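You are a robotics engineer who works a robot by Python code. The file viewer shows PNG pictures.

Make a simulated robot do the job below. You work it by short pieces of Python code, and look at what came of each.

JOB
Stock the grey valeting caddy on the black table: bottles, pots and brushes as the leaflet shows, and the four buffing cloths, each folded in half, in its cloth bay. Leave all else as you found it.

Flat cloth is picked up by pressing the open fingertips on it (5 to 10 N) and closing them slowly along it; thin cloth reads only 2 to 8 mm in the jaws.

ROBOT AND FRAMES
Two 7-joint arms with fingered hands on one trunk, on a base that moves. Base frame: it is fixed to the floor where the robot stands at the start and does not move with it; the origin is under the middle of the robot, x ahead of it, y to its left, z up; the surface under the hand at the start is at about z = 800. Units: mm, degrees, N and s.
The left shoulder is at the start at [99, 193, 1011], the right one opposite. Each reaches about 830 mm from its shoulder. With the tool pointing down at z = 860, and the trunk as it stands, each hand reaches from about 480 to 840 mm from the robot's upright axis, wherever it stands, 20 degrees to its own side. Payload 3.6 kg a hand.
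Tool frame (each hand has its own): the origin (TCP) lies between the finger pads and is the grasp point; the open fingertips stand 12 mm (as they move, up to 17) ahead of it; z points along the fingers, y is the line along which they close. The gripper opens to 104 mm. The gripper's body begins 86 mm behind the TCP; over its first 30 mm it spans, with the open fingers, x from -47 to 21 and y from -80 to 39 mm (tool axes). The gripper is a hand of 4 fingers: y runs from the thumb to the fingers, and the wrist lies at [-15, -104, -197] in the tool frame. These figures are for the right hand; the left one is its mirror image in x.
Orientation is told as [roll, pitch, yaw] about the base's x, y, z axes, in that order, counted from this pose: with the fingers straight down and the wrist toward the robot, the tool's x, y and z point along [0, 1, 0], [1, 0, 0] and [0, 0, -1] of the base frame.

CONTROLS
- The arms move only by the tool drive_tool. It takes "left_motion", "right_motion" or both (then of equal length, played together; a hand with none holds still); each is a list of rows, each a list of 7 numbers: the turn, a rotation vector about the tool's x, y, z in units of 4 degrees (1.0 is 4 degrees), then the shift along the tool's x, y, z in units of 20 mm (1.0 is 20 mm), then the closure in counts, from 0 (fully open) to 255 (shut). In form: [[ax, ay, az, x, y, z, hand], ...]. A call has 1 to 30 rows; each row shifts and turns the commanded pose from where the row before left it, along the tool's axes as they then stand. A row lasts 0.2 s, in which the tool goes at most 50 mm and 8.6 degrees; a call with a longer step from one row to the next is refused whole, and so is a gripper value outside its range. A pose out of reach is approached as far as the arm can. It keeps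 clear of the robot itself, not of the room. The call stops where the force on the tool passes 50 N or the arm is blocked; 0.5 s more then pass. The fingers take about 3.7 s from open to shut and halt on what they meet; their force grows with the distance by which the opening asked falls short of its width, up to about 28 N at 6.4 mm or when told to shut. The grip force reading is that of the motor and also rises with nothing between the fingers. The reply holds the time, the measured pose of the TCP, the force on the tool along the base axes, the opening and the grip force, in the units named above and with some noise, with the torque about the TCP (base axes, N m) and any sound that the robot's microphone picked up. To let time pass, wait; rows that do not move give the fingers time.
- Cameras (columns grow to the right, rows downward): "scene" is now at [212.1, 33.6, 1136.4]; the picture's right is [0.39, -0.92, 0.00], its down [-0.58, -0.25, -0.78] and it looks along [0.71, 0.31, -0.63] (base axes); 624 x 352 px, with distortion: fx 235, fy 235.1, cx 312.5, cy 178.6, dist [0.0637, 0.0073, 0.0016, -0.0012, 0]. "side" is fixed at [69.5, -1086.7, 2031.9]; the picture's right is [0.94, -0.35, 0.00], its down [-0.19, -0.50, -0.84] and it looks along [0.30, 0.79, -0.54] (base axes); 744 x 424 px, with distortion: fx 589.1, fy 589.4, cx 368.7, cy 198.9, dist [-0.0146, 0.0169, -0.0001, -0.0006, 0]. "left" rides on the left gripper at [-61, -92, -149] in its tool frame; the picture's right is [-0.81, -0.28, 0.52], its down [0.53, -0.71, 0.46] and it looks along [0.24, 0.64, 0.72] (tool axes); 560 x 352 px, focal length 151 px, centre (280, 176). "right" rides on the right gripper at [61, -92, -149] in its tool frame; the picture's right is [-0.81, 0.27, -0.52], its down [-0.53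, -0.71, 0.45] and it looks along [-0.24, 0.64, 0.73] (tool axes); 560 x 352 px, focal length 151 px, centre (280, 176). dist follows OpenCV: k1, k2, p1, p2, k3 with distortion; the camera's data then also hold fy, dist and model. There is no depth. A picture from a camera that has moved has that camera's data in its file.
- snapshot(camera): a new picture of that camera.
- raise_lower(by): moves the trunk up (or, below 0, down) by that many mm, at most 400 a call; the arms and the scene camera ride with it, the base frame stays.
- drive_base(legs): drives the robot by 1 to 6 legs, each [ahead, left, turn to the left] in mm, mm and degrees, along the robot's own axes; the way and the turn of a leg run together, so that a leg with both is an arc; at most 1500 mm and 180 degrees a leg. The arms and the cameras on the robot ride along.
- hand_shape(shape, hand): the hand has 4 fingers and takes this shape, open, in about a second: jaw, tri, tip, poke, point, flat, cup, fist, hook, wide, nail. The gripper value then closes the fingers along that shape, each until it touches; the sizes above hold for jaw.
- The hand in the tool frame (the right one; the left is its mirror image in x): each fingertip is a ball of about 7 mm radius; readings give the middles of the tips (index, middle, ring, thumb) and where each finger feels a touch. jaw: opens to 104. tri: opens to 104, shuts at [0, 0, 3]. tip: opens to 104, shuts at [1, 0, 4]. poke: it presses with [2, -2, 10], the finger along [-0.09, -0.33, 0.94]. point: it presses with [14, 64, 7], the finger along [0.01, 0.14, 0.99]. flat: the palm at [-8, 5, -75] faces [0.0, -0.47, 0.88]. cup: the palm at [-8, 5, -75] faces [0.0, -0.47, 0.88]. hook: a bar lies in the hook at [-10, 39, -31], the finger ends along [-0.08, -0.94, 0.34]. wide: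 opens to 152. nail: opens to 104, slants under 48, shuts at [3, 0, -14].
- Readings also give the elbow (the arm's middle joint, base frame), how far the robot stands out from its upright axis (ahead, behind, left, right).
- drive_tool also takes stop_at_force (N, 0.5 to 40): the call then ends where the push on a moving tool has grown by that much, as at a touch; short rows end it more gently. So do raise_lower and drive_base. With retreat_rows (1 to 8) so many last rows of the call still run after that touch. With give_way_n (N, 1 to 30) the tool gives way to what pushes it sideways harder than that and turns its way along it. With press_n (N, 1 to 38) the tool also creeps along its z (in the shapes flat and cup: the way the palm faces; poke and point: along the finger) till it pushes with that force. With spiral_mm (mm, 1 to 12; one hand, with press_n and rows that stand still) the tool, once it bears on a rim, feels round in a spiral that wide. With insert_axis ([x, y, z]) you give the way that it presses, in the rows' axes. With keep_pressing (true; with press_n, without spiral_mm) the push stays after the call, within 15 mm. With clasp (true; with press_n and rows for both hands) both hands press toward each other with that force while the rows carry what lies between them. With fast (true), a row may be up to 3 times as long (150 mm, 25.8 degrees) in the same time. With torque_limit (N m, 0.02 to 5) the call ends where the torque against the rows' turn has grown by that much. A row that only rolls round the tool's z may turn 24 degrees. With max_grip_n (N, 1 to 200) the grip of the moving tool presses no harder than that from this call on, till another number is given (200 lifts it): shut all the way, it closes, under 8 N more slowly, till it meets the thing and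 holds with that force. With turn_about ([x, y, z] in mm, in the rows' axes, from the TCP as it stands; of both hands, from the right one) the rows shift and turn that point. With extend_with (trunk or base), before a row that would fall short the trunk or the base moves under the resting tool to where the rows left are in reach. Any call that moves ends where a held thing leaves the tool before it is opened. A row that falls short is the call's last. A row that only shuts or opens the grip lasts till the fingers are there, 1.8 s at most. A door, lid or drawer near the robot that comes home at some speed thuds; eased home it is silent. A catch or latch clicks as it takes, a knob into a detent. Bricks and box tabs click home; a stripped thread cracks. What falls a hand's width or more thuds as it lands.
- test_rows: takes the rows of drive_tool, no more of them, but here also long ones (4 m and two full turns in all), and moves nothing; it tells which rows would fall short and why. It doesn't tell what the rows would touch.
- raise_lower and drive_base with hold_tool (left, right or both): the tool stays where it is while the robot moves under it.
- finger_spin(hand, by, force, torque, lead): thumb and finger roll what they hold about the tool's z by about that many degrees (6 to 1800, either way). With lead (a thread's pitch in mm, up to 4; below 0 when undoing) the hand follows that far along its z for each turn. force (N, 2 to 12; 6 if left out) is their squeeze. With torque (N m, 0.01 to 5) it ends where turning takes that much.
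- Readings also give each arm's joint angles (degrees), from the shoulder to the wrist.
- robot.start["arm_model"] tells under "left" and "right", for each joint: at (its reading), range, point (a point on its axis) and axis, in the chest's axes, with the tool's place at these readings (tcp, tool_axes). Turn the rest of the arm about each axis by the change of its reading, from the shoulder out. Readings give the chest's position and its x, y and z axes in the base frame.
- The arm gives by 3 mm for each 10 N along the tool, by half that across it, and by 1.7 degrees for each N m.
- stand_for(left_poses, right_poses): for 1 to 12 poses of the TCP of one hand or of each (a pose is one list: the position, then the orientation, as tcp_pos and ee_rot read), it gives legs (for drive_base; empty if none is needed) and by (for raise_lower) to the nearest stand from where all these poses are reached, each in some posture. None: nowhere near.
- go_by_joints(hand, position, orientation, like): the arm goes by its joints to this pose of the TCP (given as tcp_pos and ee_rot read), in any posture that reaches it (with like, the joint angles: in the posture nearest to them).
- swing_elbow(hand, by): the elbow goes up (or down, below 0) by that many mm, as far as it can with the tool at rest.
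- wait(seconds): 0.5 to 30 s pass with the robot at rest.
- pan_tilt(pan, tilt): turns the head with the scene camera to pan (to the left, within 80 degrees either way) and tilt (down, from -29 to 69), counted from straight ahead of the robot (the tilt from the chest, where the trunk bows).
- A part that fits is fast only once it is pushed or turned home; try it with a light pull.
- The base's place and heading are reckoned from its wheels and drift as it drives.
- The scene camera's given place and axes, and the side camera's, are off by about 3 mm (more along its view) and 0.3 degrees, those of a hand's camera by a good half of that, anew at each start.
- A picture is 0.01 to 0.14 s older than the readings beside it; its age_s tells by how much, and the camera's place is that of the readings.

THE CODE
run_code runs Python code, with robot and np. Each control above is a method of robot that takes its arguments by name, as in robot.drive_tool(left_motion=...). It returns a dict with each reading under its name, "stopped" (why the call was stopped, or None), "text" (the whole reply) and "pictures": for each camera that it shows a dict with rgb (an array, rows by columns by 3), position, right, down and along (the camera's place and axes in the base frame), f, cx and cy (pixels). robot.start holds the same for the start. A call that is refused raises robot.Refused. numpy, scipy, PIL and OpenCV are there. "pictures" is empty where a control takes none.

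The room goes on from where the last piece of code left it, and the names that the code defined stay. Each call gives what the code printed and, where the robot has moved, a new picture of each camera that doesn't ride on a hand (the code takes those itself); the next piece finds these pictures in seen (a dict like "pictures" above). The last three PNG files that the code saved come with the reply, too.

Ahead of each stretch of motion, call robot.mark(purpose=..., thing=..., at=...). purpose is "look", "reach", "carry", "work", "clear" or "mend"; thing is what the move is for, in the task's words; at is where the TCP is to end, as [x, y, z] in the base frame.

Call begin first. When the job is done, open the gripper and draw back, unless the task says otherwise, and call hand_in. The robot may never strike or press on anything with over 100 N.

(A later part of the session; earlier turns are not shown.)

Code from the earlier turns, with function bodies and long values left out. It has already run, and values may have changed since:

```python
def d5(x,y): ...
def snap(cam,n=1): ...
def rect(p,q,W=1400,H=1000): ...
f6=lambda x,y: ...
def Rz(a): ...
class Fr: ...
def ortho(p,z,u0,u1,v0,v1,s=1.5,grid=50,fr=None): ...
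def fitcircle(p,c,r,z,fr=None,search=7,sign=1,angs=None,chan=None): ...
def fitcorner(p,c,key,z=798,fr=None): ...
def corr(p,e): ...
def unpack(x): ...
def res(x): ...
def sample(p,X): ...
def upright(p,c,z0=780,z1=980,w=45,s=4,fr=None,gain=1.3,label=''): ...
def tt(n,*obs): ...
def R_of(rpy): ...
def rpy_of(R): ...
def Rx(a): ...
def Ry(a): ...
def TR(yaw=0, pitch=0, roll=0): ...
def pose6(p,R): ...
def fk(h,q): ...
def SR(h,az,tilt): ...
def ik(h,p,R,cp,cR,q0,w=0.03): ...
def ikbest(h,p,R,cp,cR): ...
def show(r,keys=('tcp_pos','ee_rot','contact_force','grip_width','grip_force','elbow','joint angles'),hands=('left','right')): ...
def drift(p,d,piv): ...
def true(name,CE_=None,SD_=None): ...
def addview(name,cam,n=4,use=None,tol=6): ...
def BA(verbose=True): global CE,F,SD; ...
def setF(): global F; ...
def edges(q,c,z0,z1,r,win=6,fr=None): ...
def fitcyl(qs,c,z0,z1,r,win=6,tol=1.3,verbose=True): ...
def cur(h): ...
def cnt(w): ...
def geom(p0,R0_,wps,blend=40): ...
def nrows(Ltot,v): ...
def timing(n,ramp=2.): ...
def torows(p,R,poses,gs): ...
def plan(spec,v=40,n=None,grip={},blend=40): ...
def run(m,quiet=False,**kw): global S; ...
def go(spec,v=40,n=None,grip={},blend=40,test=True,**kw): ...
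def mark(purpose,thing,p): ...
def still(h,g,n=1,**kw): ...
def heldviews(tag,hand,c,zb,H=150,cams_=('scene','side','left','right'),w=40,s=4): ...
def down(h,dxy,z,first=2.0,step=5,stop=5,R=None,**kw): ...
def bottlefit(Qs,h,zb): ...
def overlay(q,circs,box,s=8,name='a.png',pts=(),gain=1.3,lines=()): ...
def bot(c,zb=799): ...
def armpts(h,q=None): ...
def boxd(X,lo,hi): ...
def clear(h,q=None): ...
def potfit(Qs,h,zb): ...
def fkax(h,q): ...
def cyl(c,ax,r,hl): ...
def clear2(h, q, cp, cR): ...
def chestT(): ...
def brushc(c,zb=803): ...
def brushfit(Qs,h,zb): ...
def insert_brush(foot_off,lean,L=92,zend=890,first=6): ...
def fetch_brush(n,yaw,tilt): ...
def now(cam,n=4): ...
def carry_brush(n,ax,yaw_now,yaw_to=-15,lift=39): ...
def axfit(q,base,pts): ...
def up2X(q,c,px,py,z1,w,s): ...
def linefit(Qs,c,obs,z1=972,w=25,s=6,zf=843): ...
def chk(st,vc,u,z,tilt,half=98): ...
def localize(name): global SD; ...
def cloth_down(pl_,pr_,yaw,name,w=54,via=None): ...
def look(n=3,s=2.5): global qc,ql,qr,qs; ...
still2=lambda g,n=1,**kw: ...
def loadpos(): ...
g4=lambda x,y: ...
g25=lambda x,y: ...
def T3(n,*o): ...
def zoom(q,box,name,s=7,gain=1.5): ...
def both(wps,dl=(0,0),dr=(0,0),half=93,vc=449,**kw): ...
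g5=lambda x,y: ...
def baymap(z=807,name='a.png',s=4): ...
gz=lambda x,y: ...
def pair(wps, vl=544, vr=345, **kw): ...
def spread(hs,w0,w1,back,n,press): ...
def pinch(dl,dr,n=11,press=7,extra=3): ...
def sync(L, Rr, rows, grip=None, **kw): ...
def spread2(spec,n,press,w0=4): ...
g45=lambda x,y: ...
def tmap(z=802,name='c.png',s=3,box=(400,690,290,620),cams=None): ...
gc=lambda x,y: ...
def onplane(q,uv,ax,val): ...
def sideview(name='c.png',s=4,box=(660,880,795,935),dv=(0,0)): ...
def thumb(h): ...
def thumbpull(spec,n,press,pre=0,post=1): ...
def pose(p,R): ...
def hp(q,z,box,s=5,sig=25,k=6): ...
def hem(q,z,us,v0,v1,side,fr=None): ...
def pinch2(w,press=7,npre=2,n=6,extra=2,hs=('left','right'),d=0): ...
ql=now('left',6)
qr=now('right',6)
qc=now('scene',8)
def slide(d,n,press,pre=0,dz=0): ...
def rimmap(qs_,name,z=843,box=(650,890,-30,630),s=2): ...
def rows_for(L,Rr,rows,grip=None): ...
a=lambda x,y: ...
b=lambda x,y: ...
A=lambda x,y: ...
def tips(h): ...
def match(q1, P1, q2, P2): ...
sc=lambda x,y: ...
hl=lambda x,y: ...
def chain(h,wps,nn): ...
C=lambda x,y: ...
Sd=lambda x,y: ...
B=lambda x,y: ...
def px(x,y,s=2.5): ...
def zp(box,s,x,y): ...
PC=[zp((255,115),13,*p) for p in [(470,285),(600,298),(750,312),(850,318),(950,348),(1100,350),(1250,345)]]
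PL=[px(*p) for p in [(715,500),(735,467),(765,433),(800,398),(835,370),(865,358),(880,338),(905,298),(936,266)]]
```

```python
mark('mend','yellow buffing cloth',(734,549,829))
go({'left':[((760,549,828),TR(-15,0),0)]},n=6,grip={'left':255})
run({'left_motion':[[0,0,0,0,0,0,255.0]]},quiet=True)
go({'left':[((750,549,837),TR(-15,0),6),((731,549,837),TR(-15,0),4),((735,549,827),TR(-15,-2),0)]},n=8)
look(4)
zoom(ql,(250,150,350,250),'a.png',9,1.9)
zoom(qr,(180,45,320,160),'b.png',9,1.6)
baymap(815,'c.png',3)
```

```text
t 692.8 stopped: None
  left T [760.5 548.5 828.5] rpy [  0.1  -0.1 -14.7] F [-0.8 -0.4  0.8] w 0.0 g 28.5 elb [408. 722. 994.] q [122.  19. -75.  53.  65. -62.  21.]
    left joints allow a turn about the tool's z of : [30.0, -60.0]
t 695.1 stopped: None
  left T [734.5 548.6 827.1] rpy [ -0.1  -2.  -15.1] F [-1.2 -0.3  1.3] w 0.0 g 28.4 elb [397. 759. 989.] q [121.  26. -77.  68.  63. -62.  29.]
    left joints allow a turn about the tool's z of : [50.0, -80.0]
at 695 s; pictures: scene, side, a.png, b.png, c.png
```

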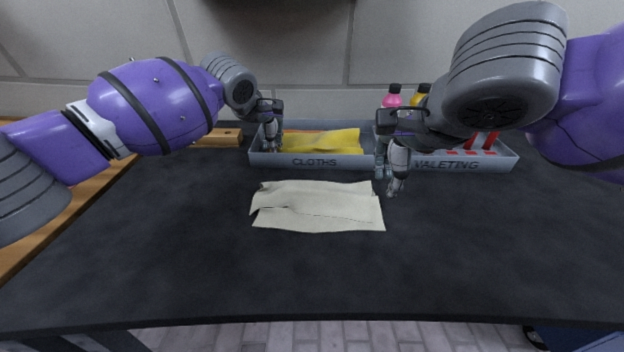

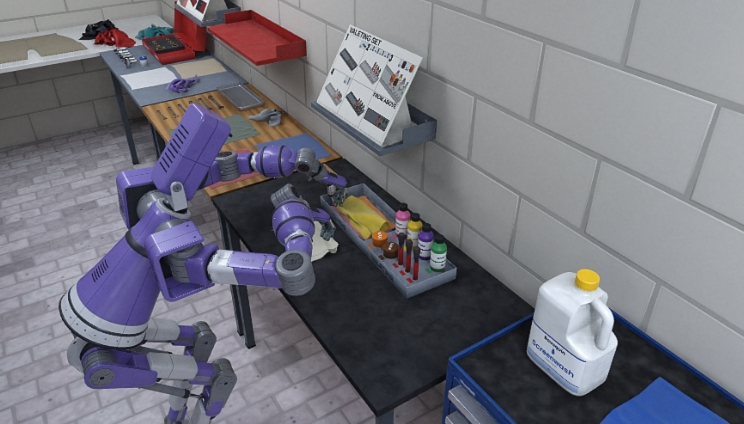

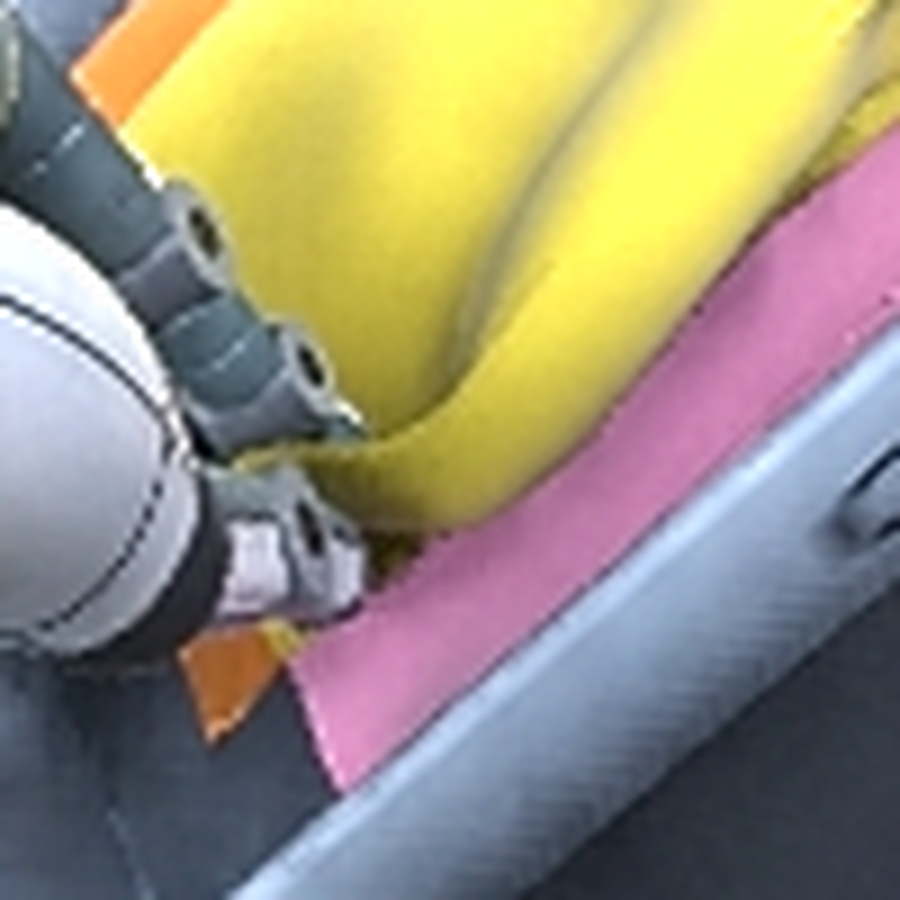

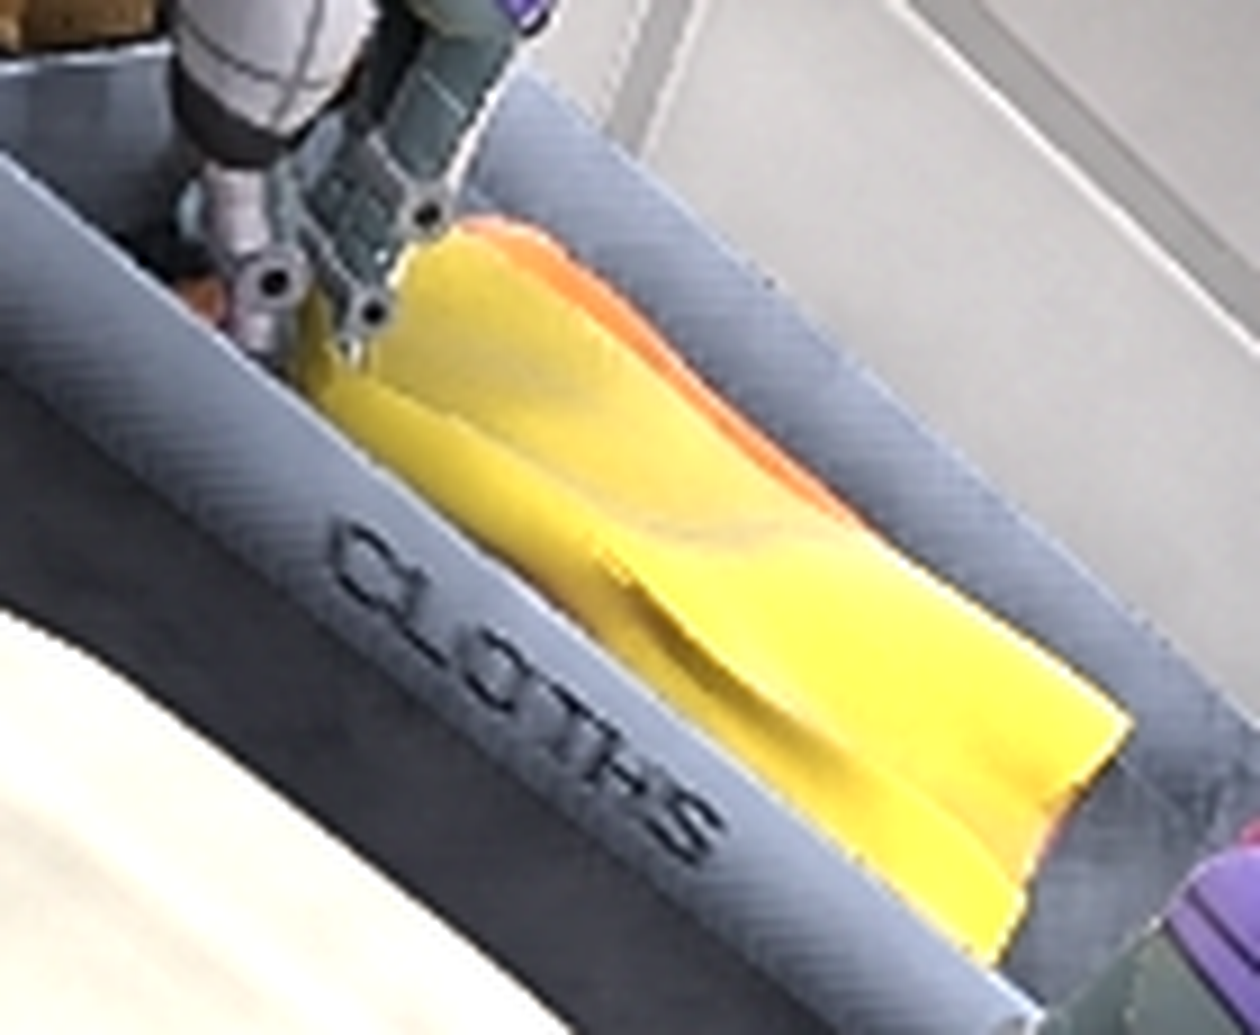

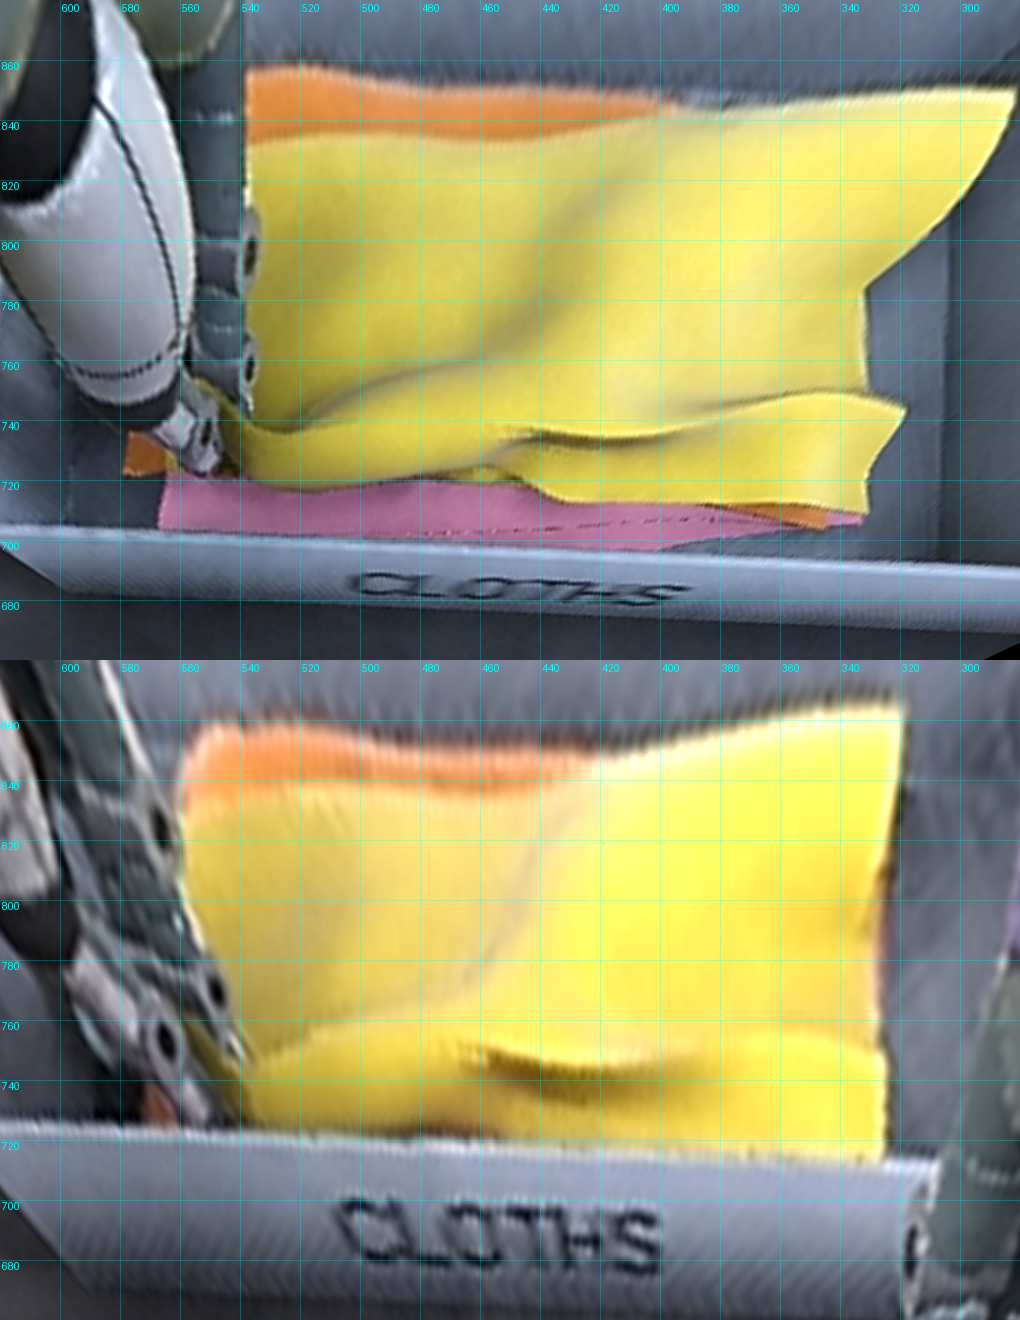

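```python
mark('mend','yellow buffing cloth',(738,550,852))
go({'left':[((738,550,852),TR(-15,3),0)]},n=5)
look(4)
zoom(ql,(255,110,395,250),'a.png',7,1.7)
zoom(qc,(255,115,375,165),'b.png',13,1.8)
baymap(815,'c.png',3)
```

```text
t 696.6 stopped: None
  left T [737.9 549.5 851.9] rpy [ -0.1   2.7 -15.2] F [-0.8 -0.3  0.2] w 0.0 g 27.9 elb [ 406.  736. 1008.] q [124.  21. -76.  59.  68. -68.  23.]
    left joints allow a turn about the tool's z of : [40.0, -70.0]
at 697 s; pictures: scene, side, a.png, b.png, c.png
```

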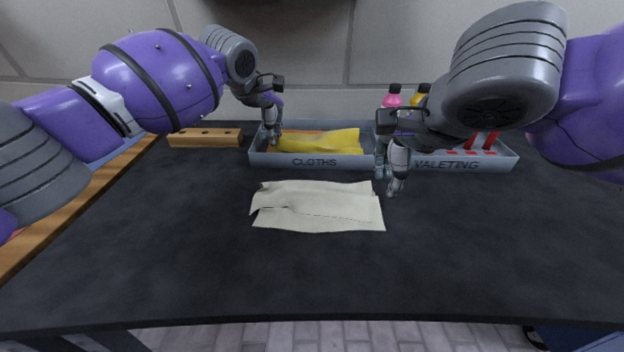

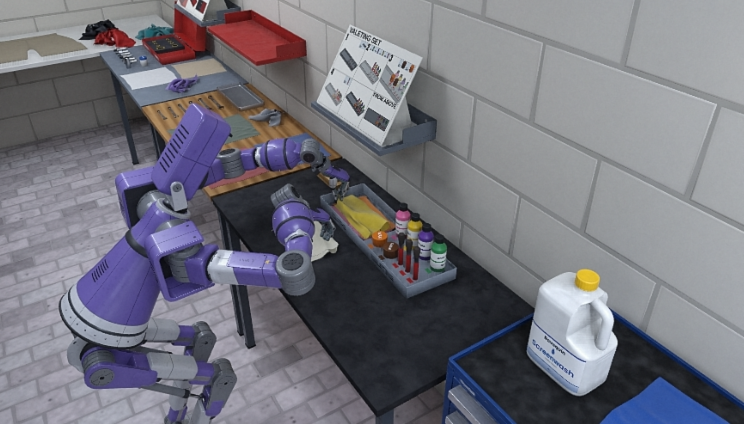

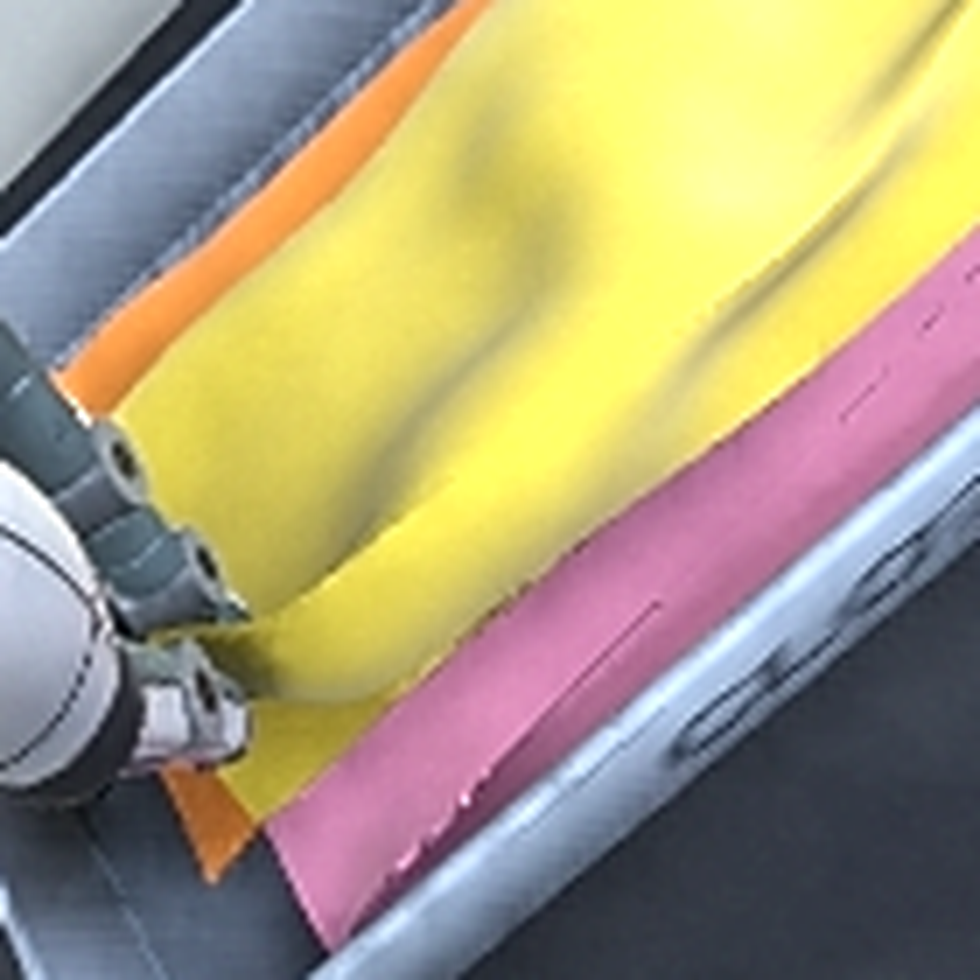

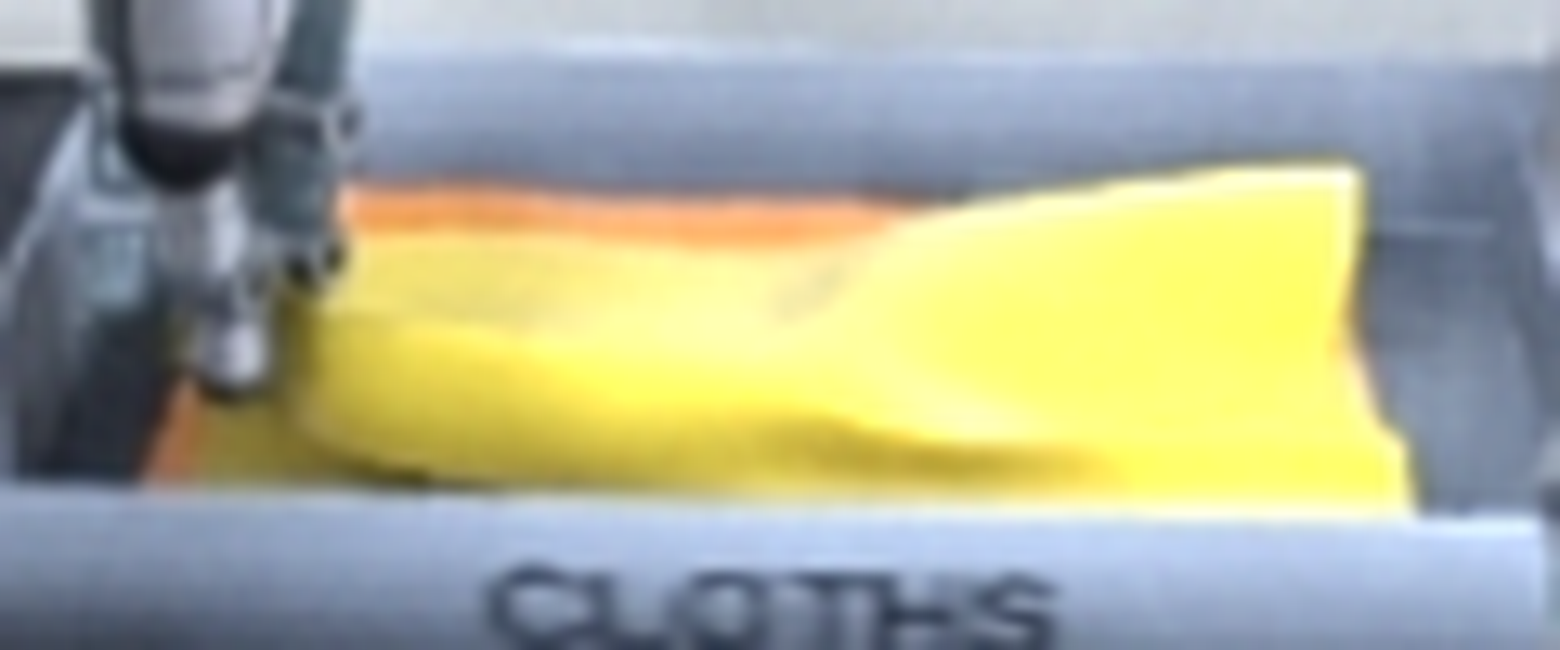

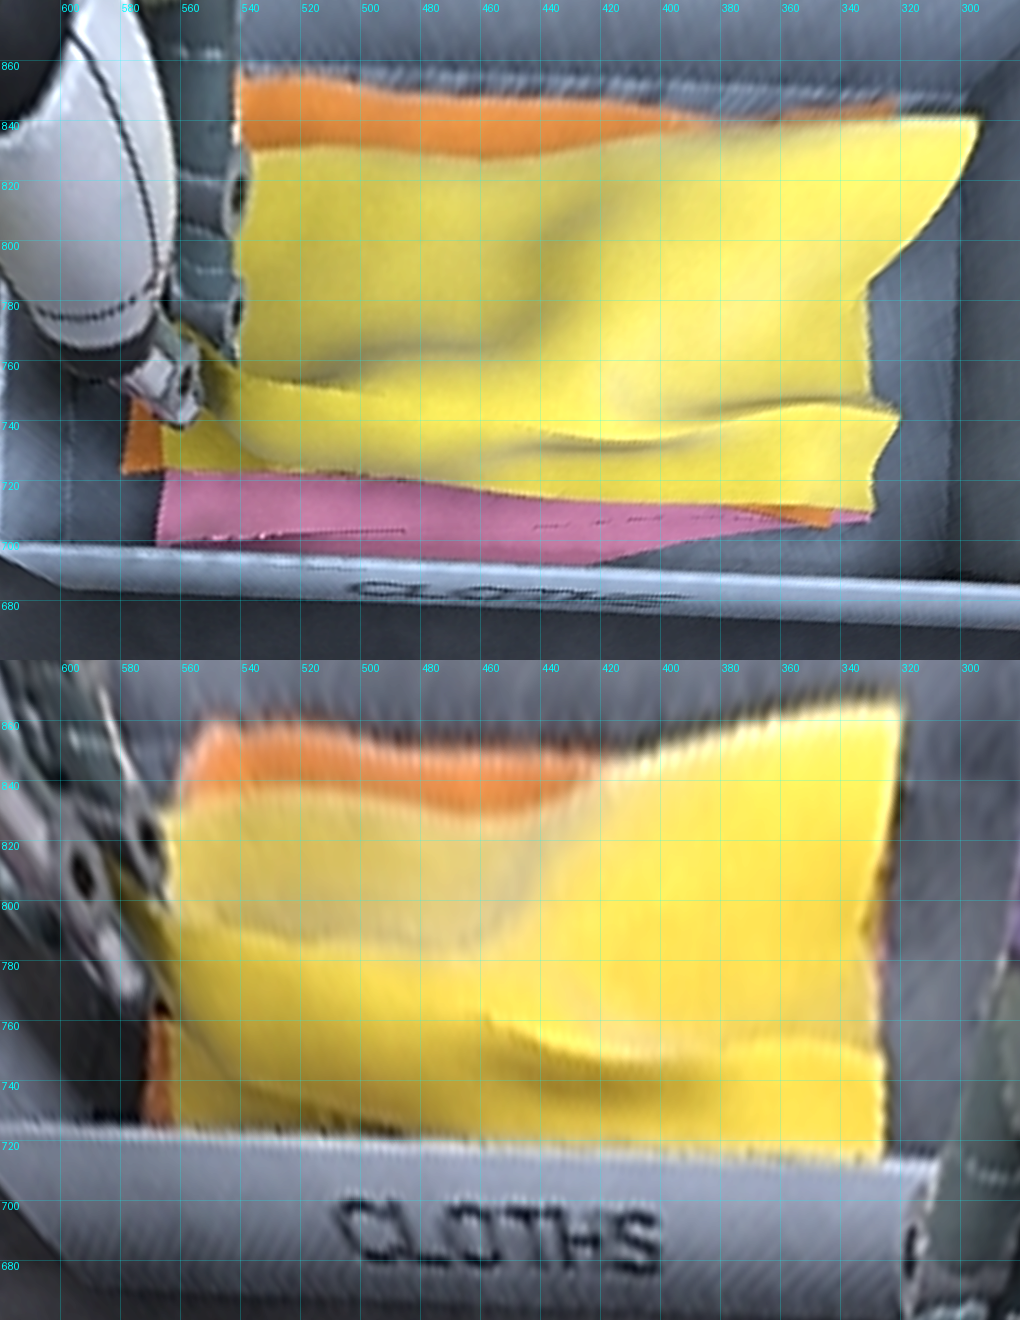

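```python
mark('mend','yellow buffing cloth',(734,552,828))
go({'left':[((733,552,838),TR(-15,3),4),((734,552,828),TR(-15,3),0)]},n=5)
mark('clear','yellow buffing cloth',(725,552,885))
run({'left_motion':[[0,0,0,0,0,0,float(cnt(24))]]})
go({'left':[((734,552,865),TR(-15,3),10),((725,552,888),TR(-15,0),0)]},n=5)
look(5)
zoom(ql,(255,110,395,260),'a.png',7,1.7)
zoom(qc,(255,115,375,165),'b.png',13,1.8)
baymap(815,'c.png',3)
```

```text
t 697.8 stopped: None
  left T [733.6 553.2 827.5] rpy [  0.2   3.3 -15.1] F [-1.  -0.5  1. ] w 0.0 g 27.8 elb [403. 742. 995.] q [122.  22. -76.  61.  66. -67.  24.]
    left joints allow a turn about the tool's z of : [40.0, -70.0]
t 699.0 stopped: None
  left T [733.7 553.2 827.5] rpy [  0.2   3.3 -15.1] F [-1.  -0.4  0.6] w 26.4 g 0.1 elb [403. 742. 995.] q [122.  22. -76.  61.  66. -67.  24.]
    left_mean force : [-0.89, -0.58, 0.8]
    right_mean force : [-0.14, 0.05, -0.43]
    left joints allow a turn about the tool's z of : [40.0, -70.0]
t 700.4 stopped: None
  left T [725.5 552.  888.1] rpy [  0.1   0.2 -14.6] F [-1.  -0.2  0.4] w 25.8 g 0.0 elb [ 399.  757. 1022.] q [127.  25. -75.  67.  67. -70.  28.]
    left joints allow a turn about the tool's z of : [50.0, -80.0]
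at 700 s; pictures: scene, side, a.png, b.png, c.png
```

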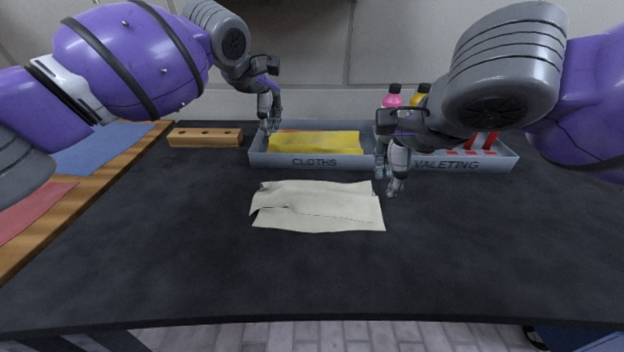

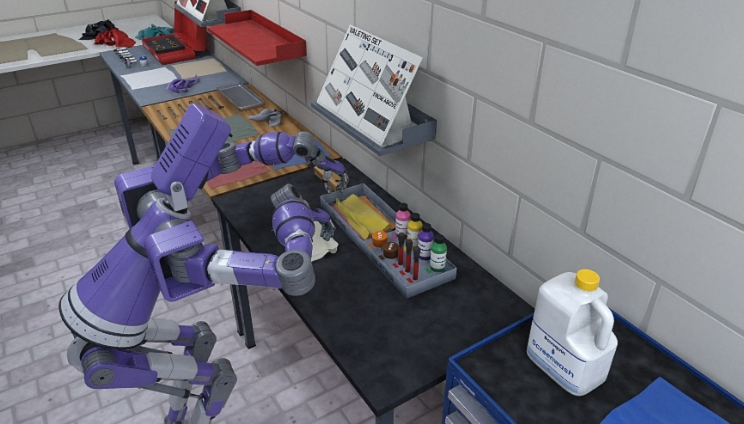

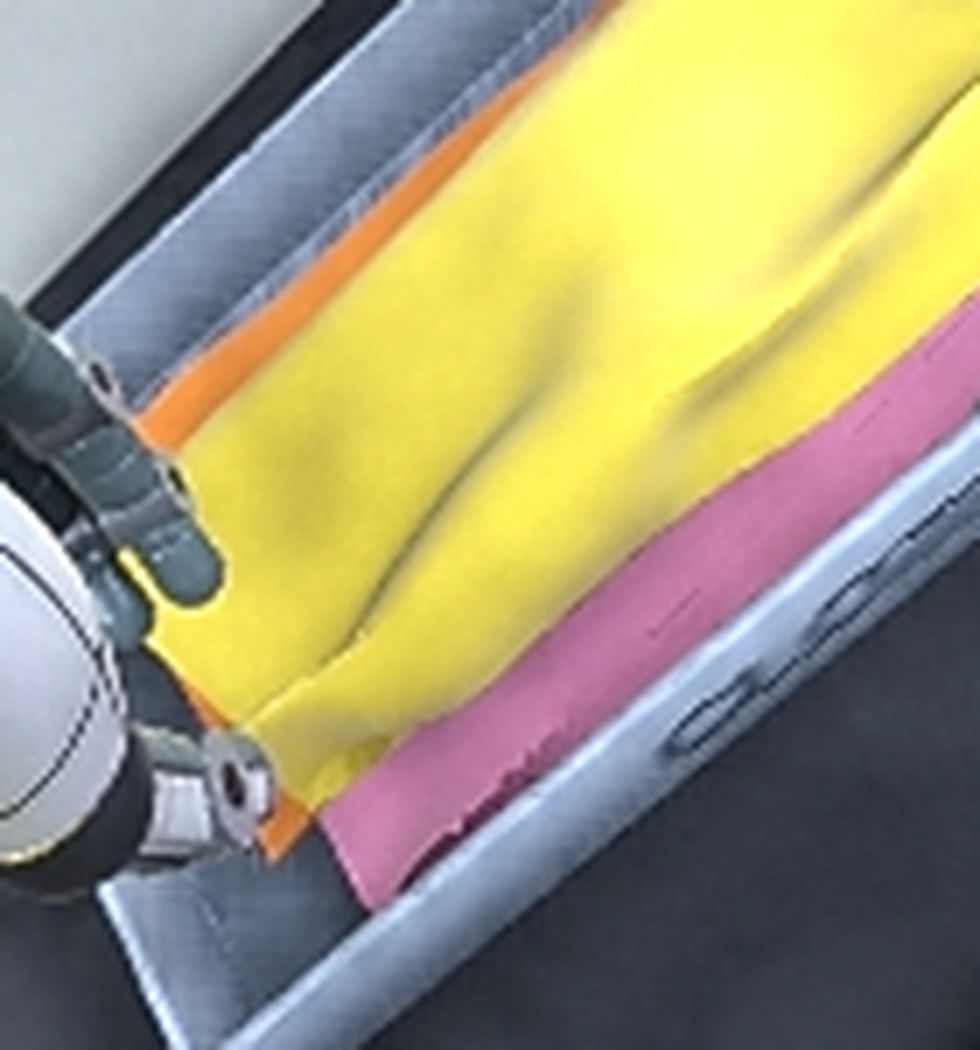

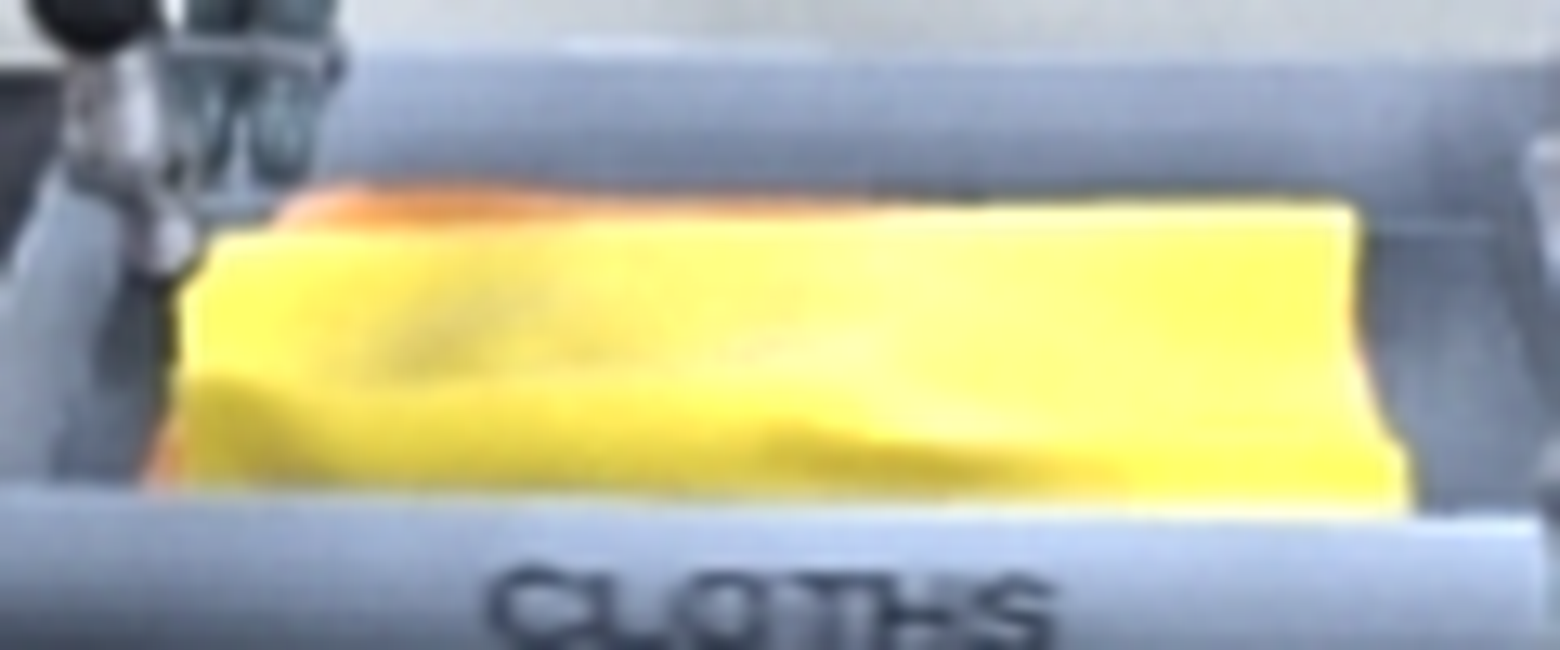

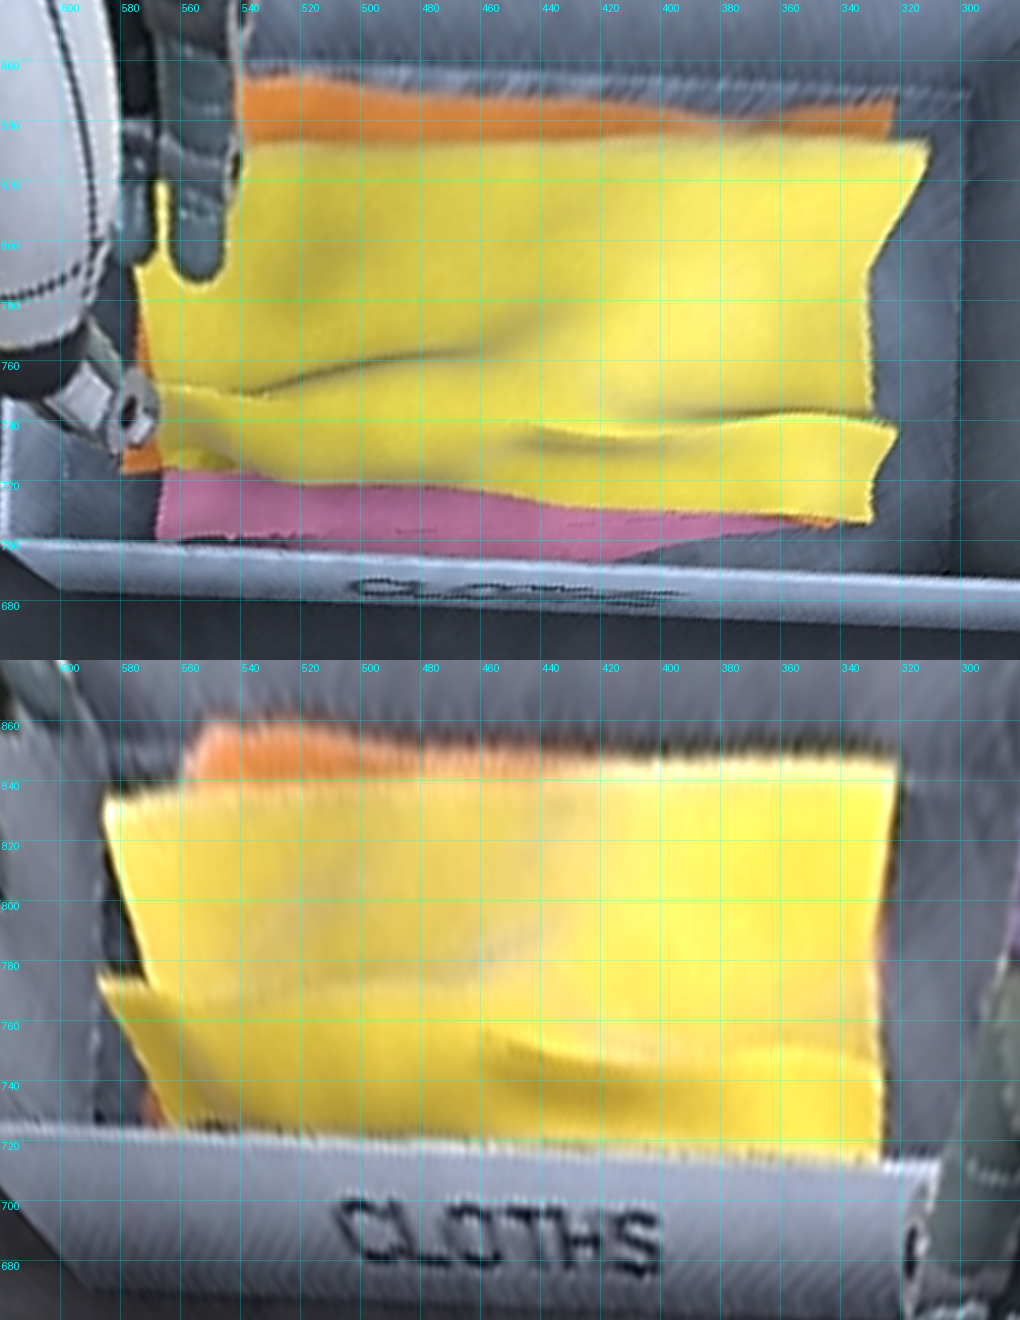

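```python
mark('reach','white buffing cloth',(515,532,865))
go({'left':[((620,545,895),TR(-50,0),40),((515,532,865),TR(-85,-2),0)],
    'right':[((529,329,858),TR(0,-2),0)]},n=12,grip={'left':cnt(46),'right':cnt(46)})
look(6)
tmap(801,'c.png',5,box=(480,610,300,600),cams=[ql]) if False else None
tmap(801,'c.png',3,box=(470,650,300,610))
```

```text
t 703.4 stopped: None
  left T [514.6 531.7 864.3] rpy [  0.2  -2.2 -85.1] F [-1.  -0.2  0.4] w 46.1 g 0.1 elb [339. 856. 975.] q [115.  46. -65. 104. 104. -73. -30.]
  right T [529.1 329.1 857.9] rpy [-0.1 -1.9 -0.5] F [ 0.2  0.1 -0.4] w 45.2 g 0.0 elb [ 323.   44. 1019.] q [ 128.   50.  -83.  127. -123.   87. -104.]
    left joints allow a turn about the tool's z of : [150.0, -210.0]
    right joints allow a turn about the tool's z of : [300.0, -50.0]
at 703 s; pictures: scene, side, a.png, b.png, c.png
```

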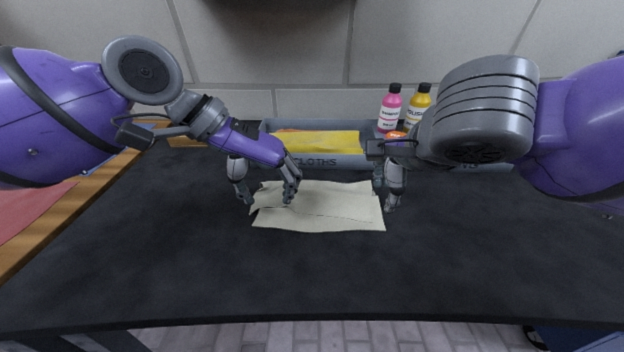

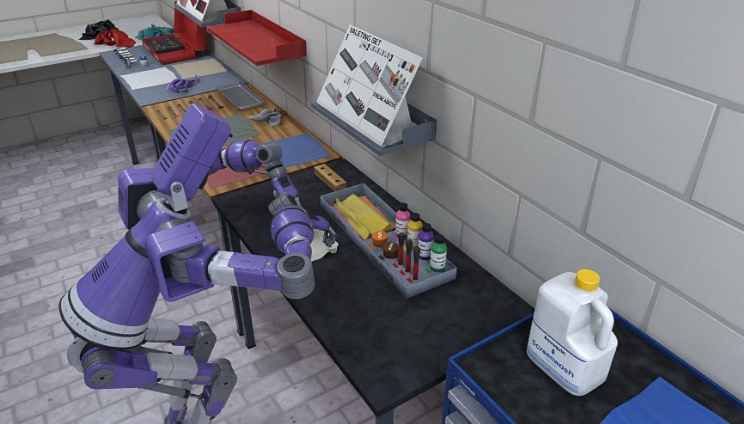

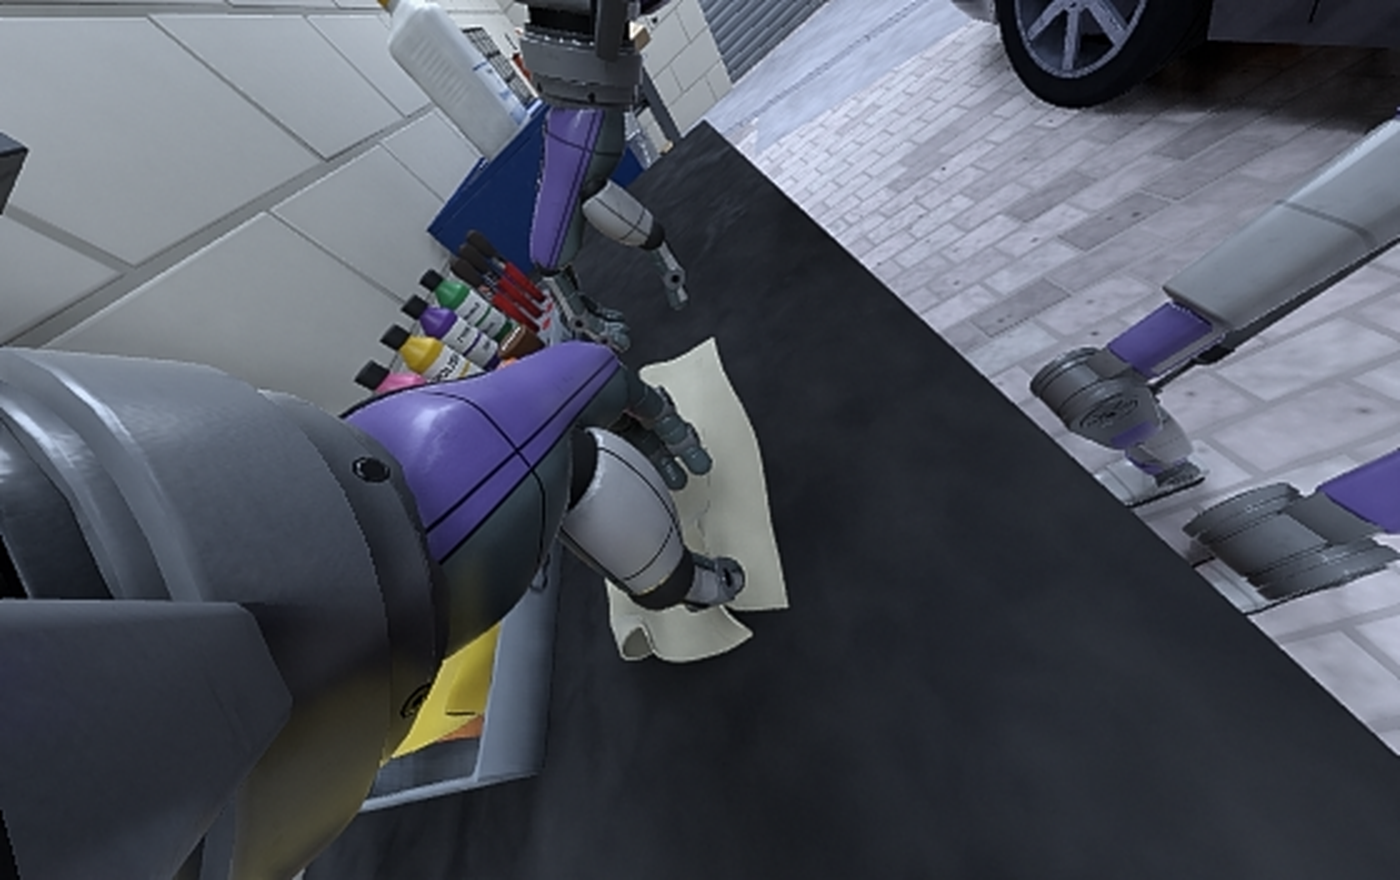

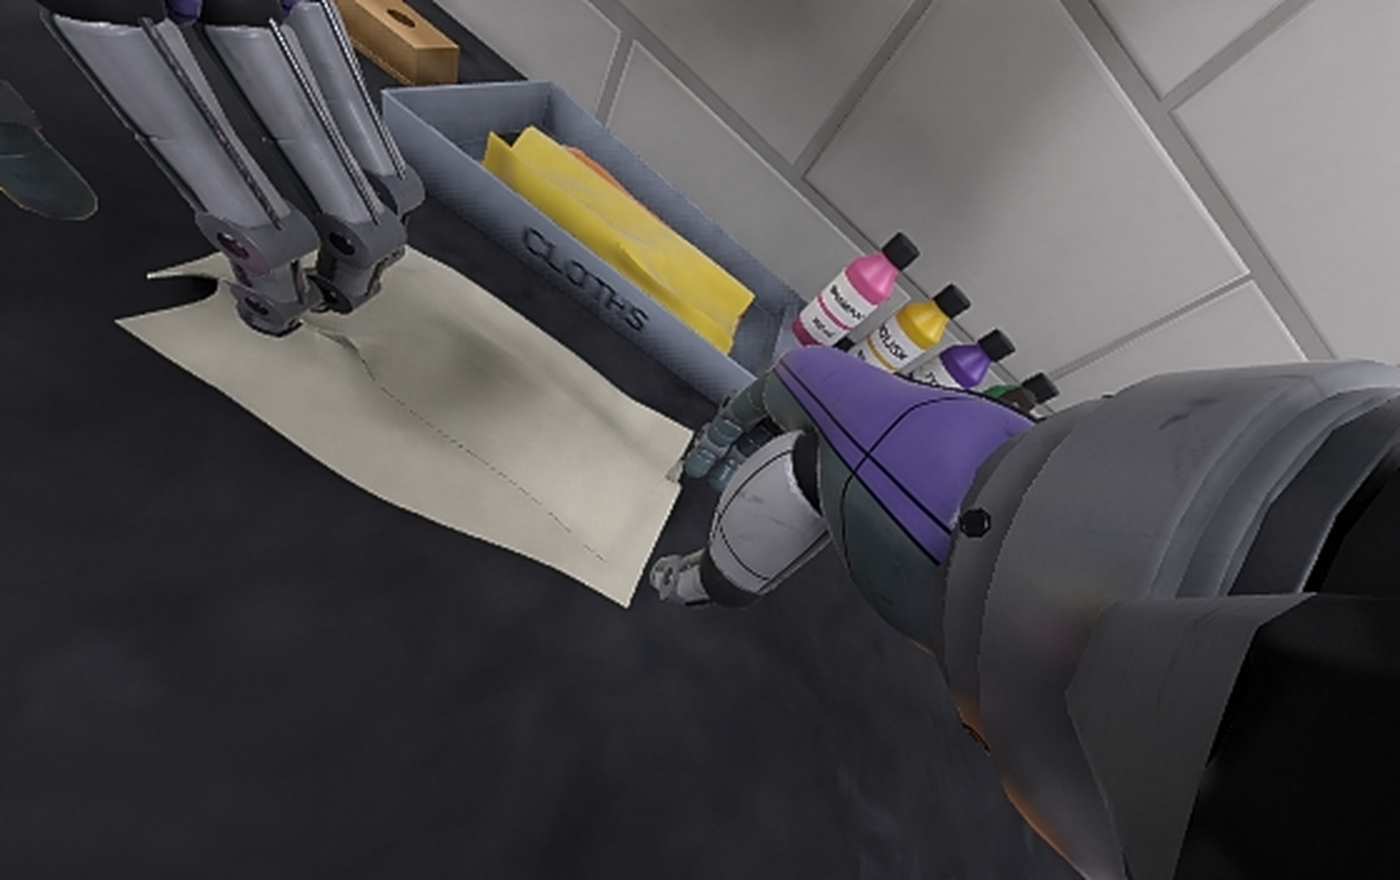

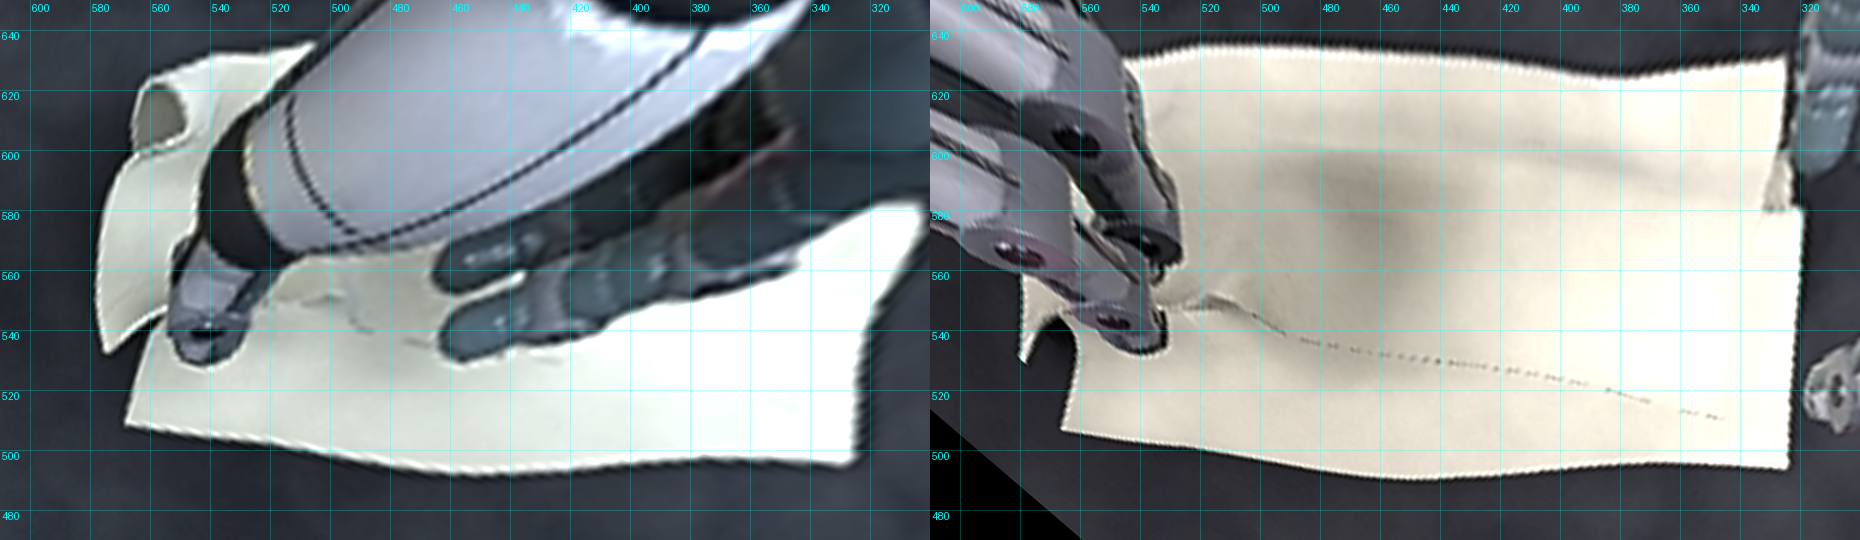

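```python
look(12)
def stretch(q,box,name,s,lo=None,hi=None):
    from PIL import Image
    a=q['rgb'][box[1]:box[3],box[0]:box[2]].astype(float).mean(2)
    m=a>a.max()*0.6
    lo=np.percentile(a[m],3) if lo is None else lo; hi=np.percentile(a[m],99.5) if hi is None else hi
    b=np.clip((a-lo)/(hi-lo),0,1)*255
    Image.fromarray(b.astype(np.uint8)).resize((a.shape[1]*s,a.shape[0]*s),Image.BICUBIC).save(name)
stretch(qr,(200,160,290,250),'a.png',11,150,185)
zoom(ql,(235,190,325,275),'b.png',11,1.5)
zoom(qc,(240,175,320,240),'c.png',14,1.4)
T3('BL',(ql,px(788,608)),(qr,px(116,321)))
T3('BR',(ql,px(714,337)),(qr,px(627,607)))
T3('TL',(ql,px(752,635)),(qr,px(147,275)))
```

```text
BL [508.8 568.4 798.2] [array([ 0.6, -0.1]), array([ 0.9, -0.5])]
BR [495.4 323.1 797.4] [array([ 0.1, -0. ]), array([ 0.1, -0.2])]
TL [529.6 576.3 804.9] [array([ 0.9, -0.2]), array([ 1.1, -0.8])]
at 703 s; pictures: a.png, b.png, c.png
```

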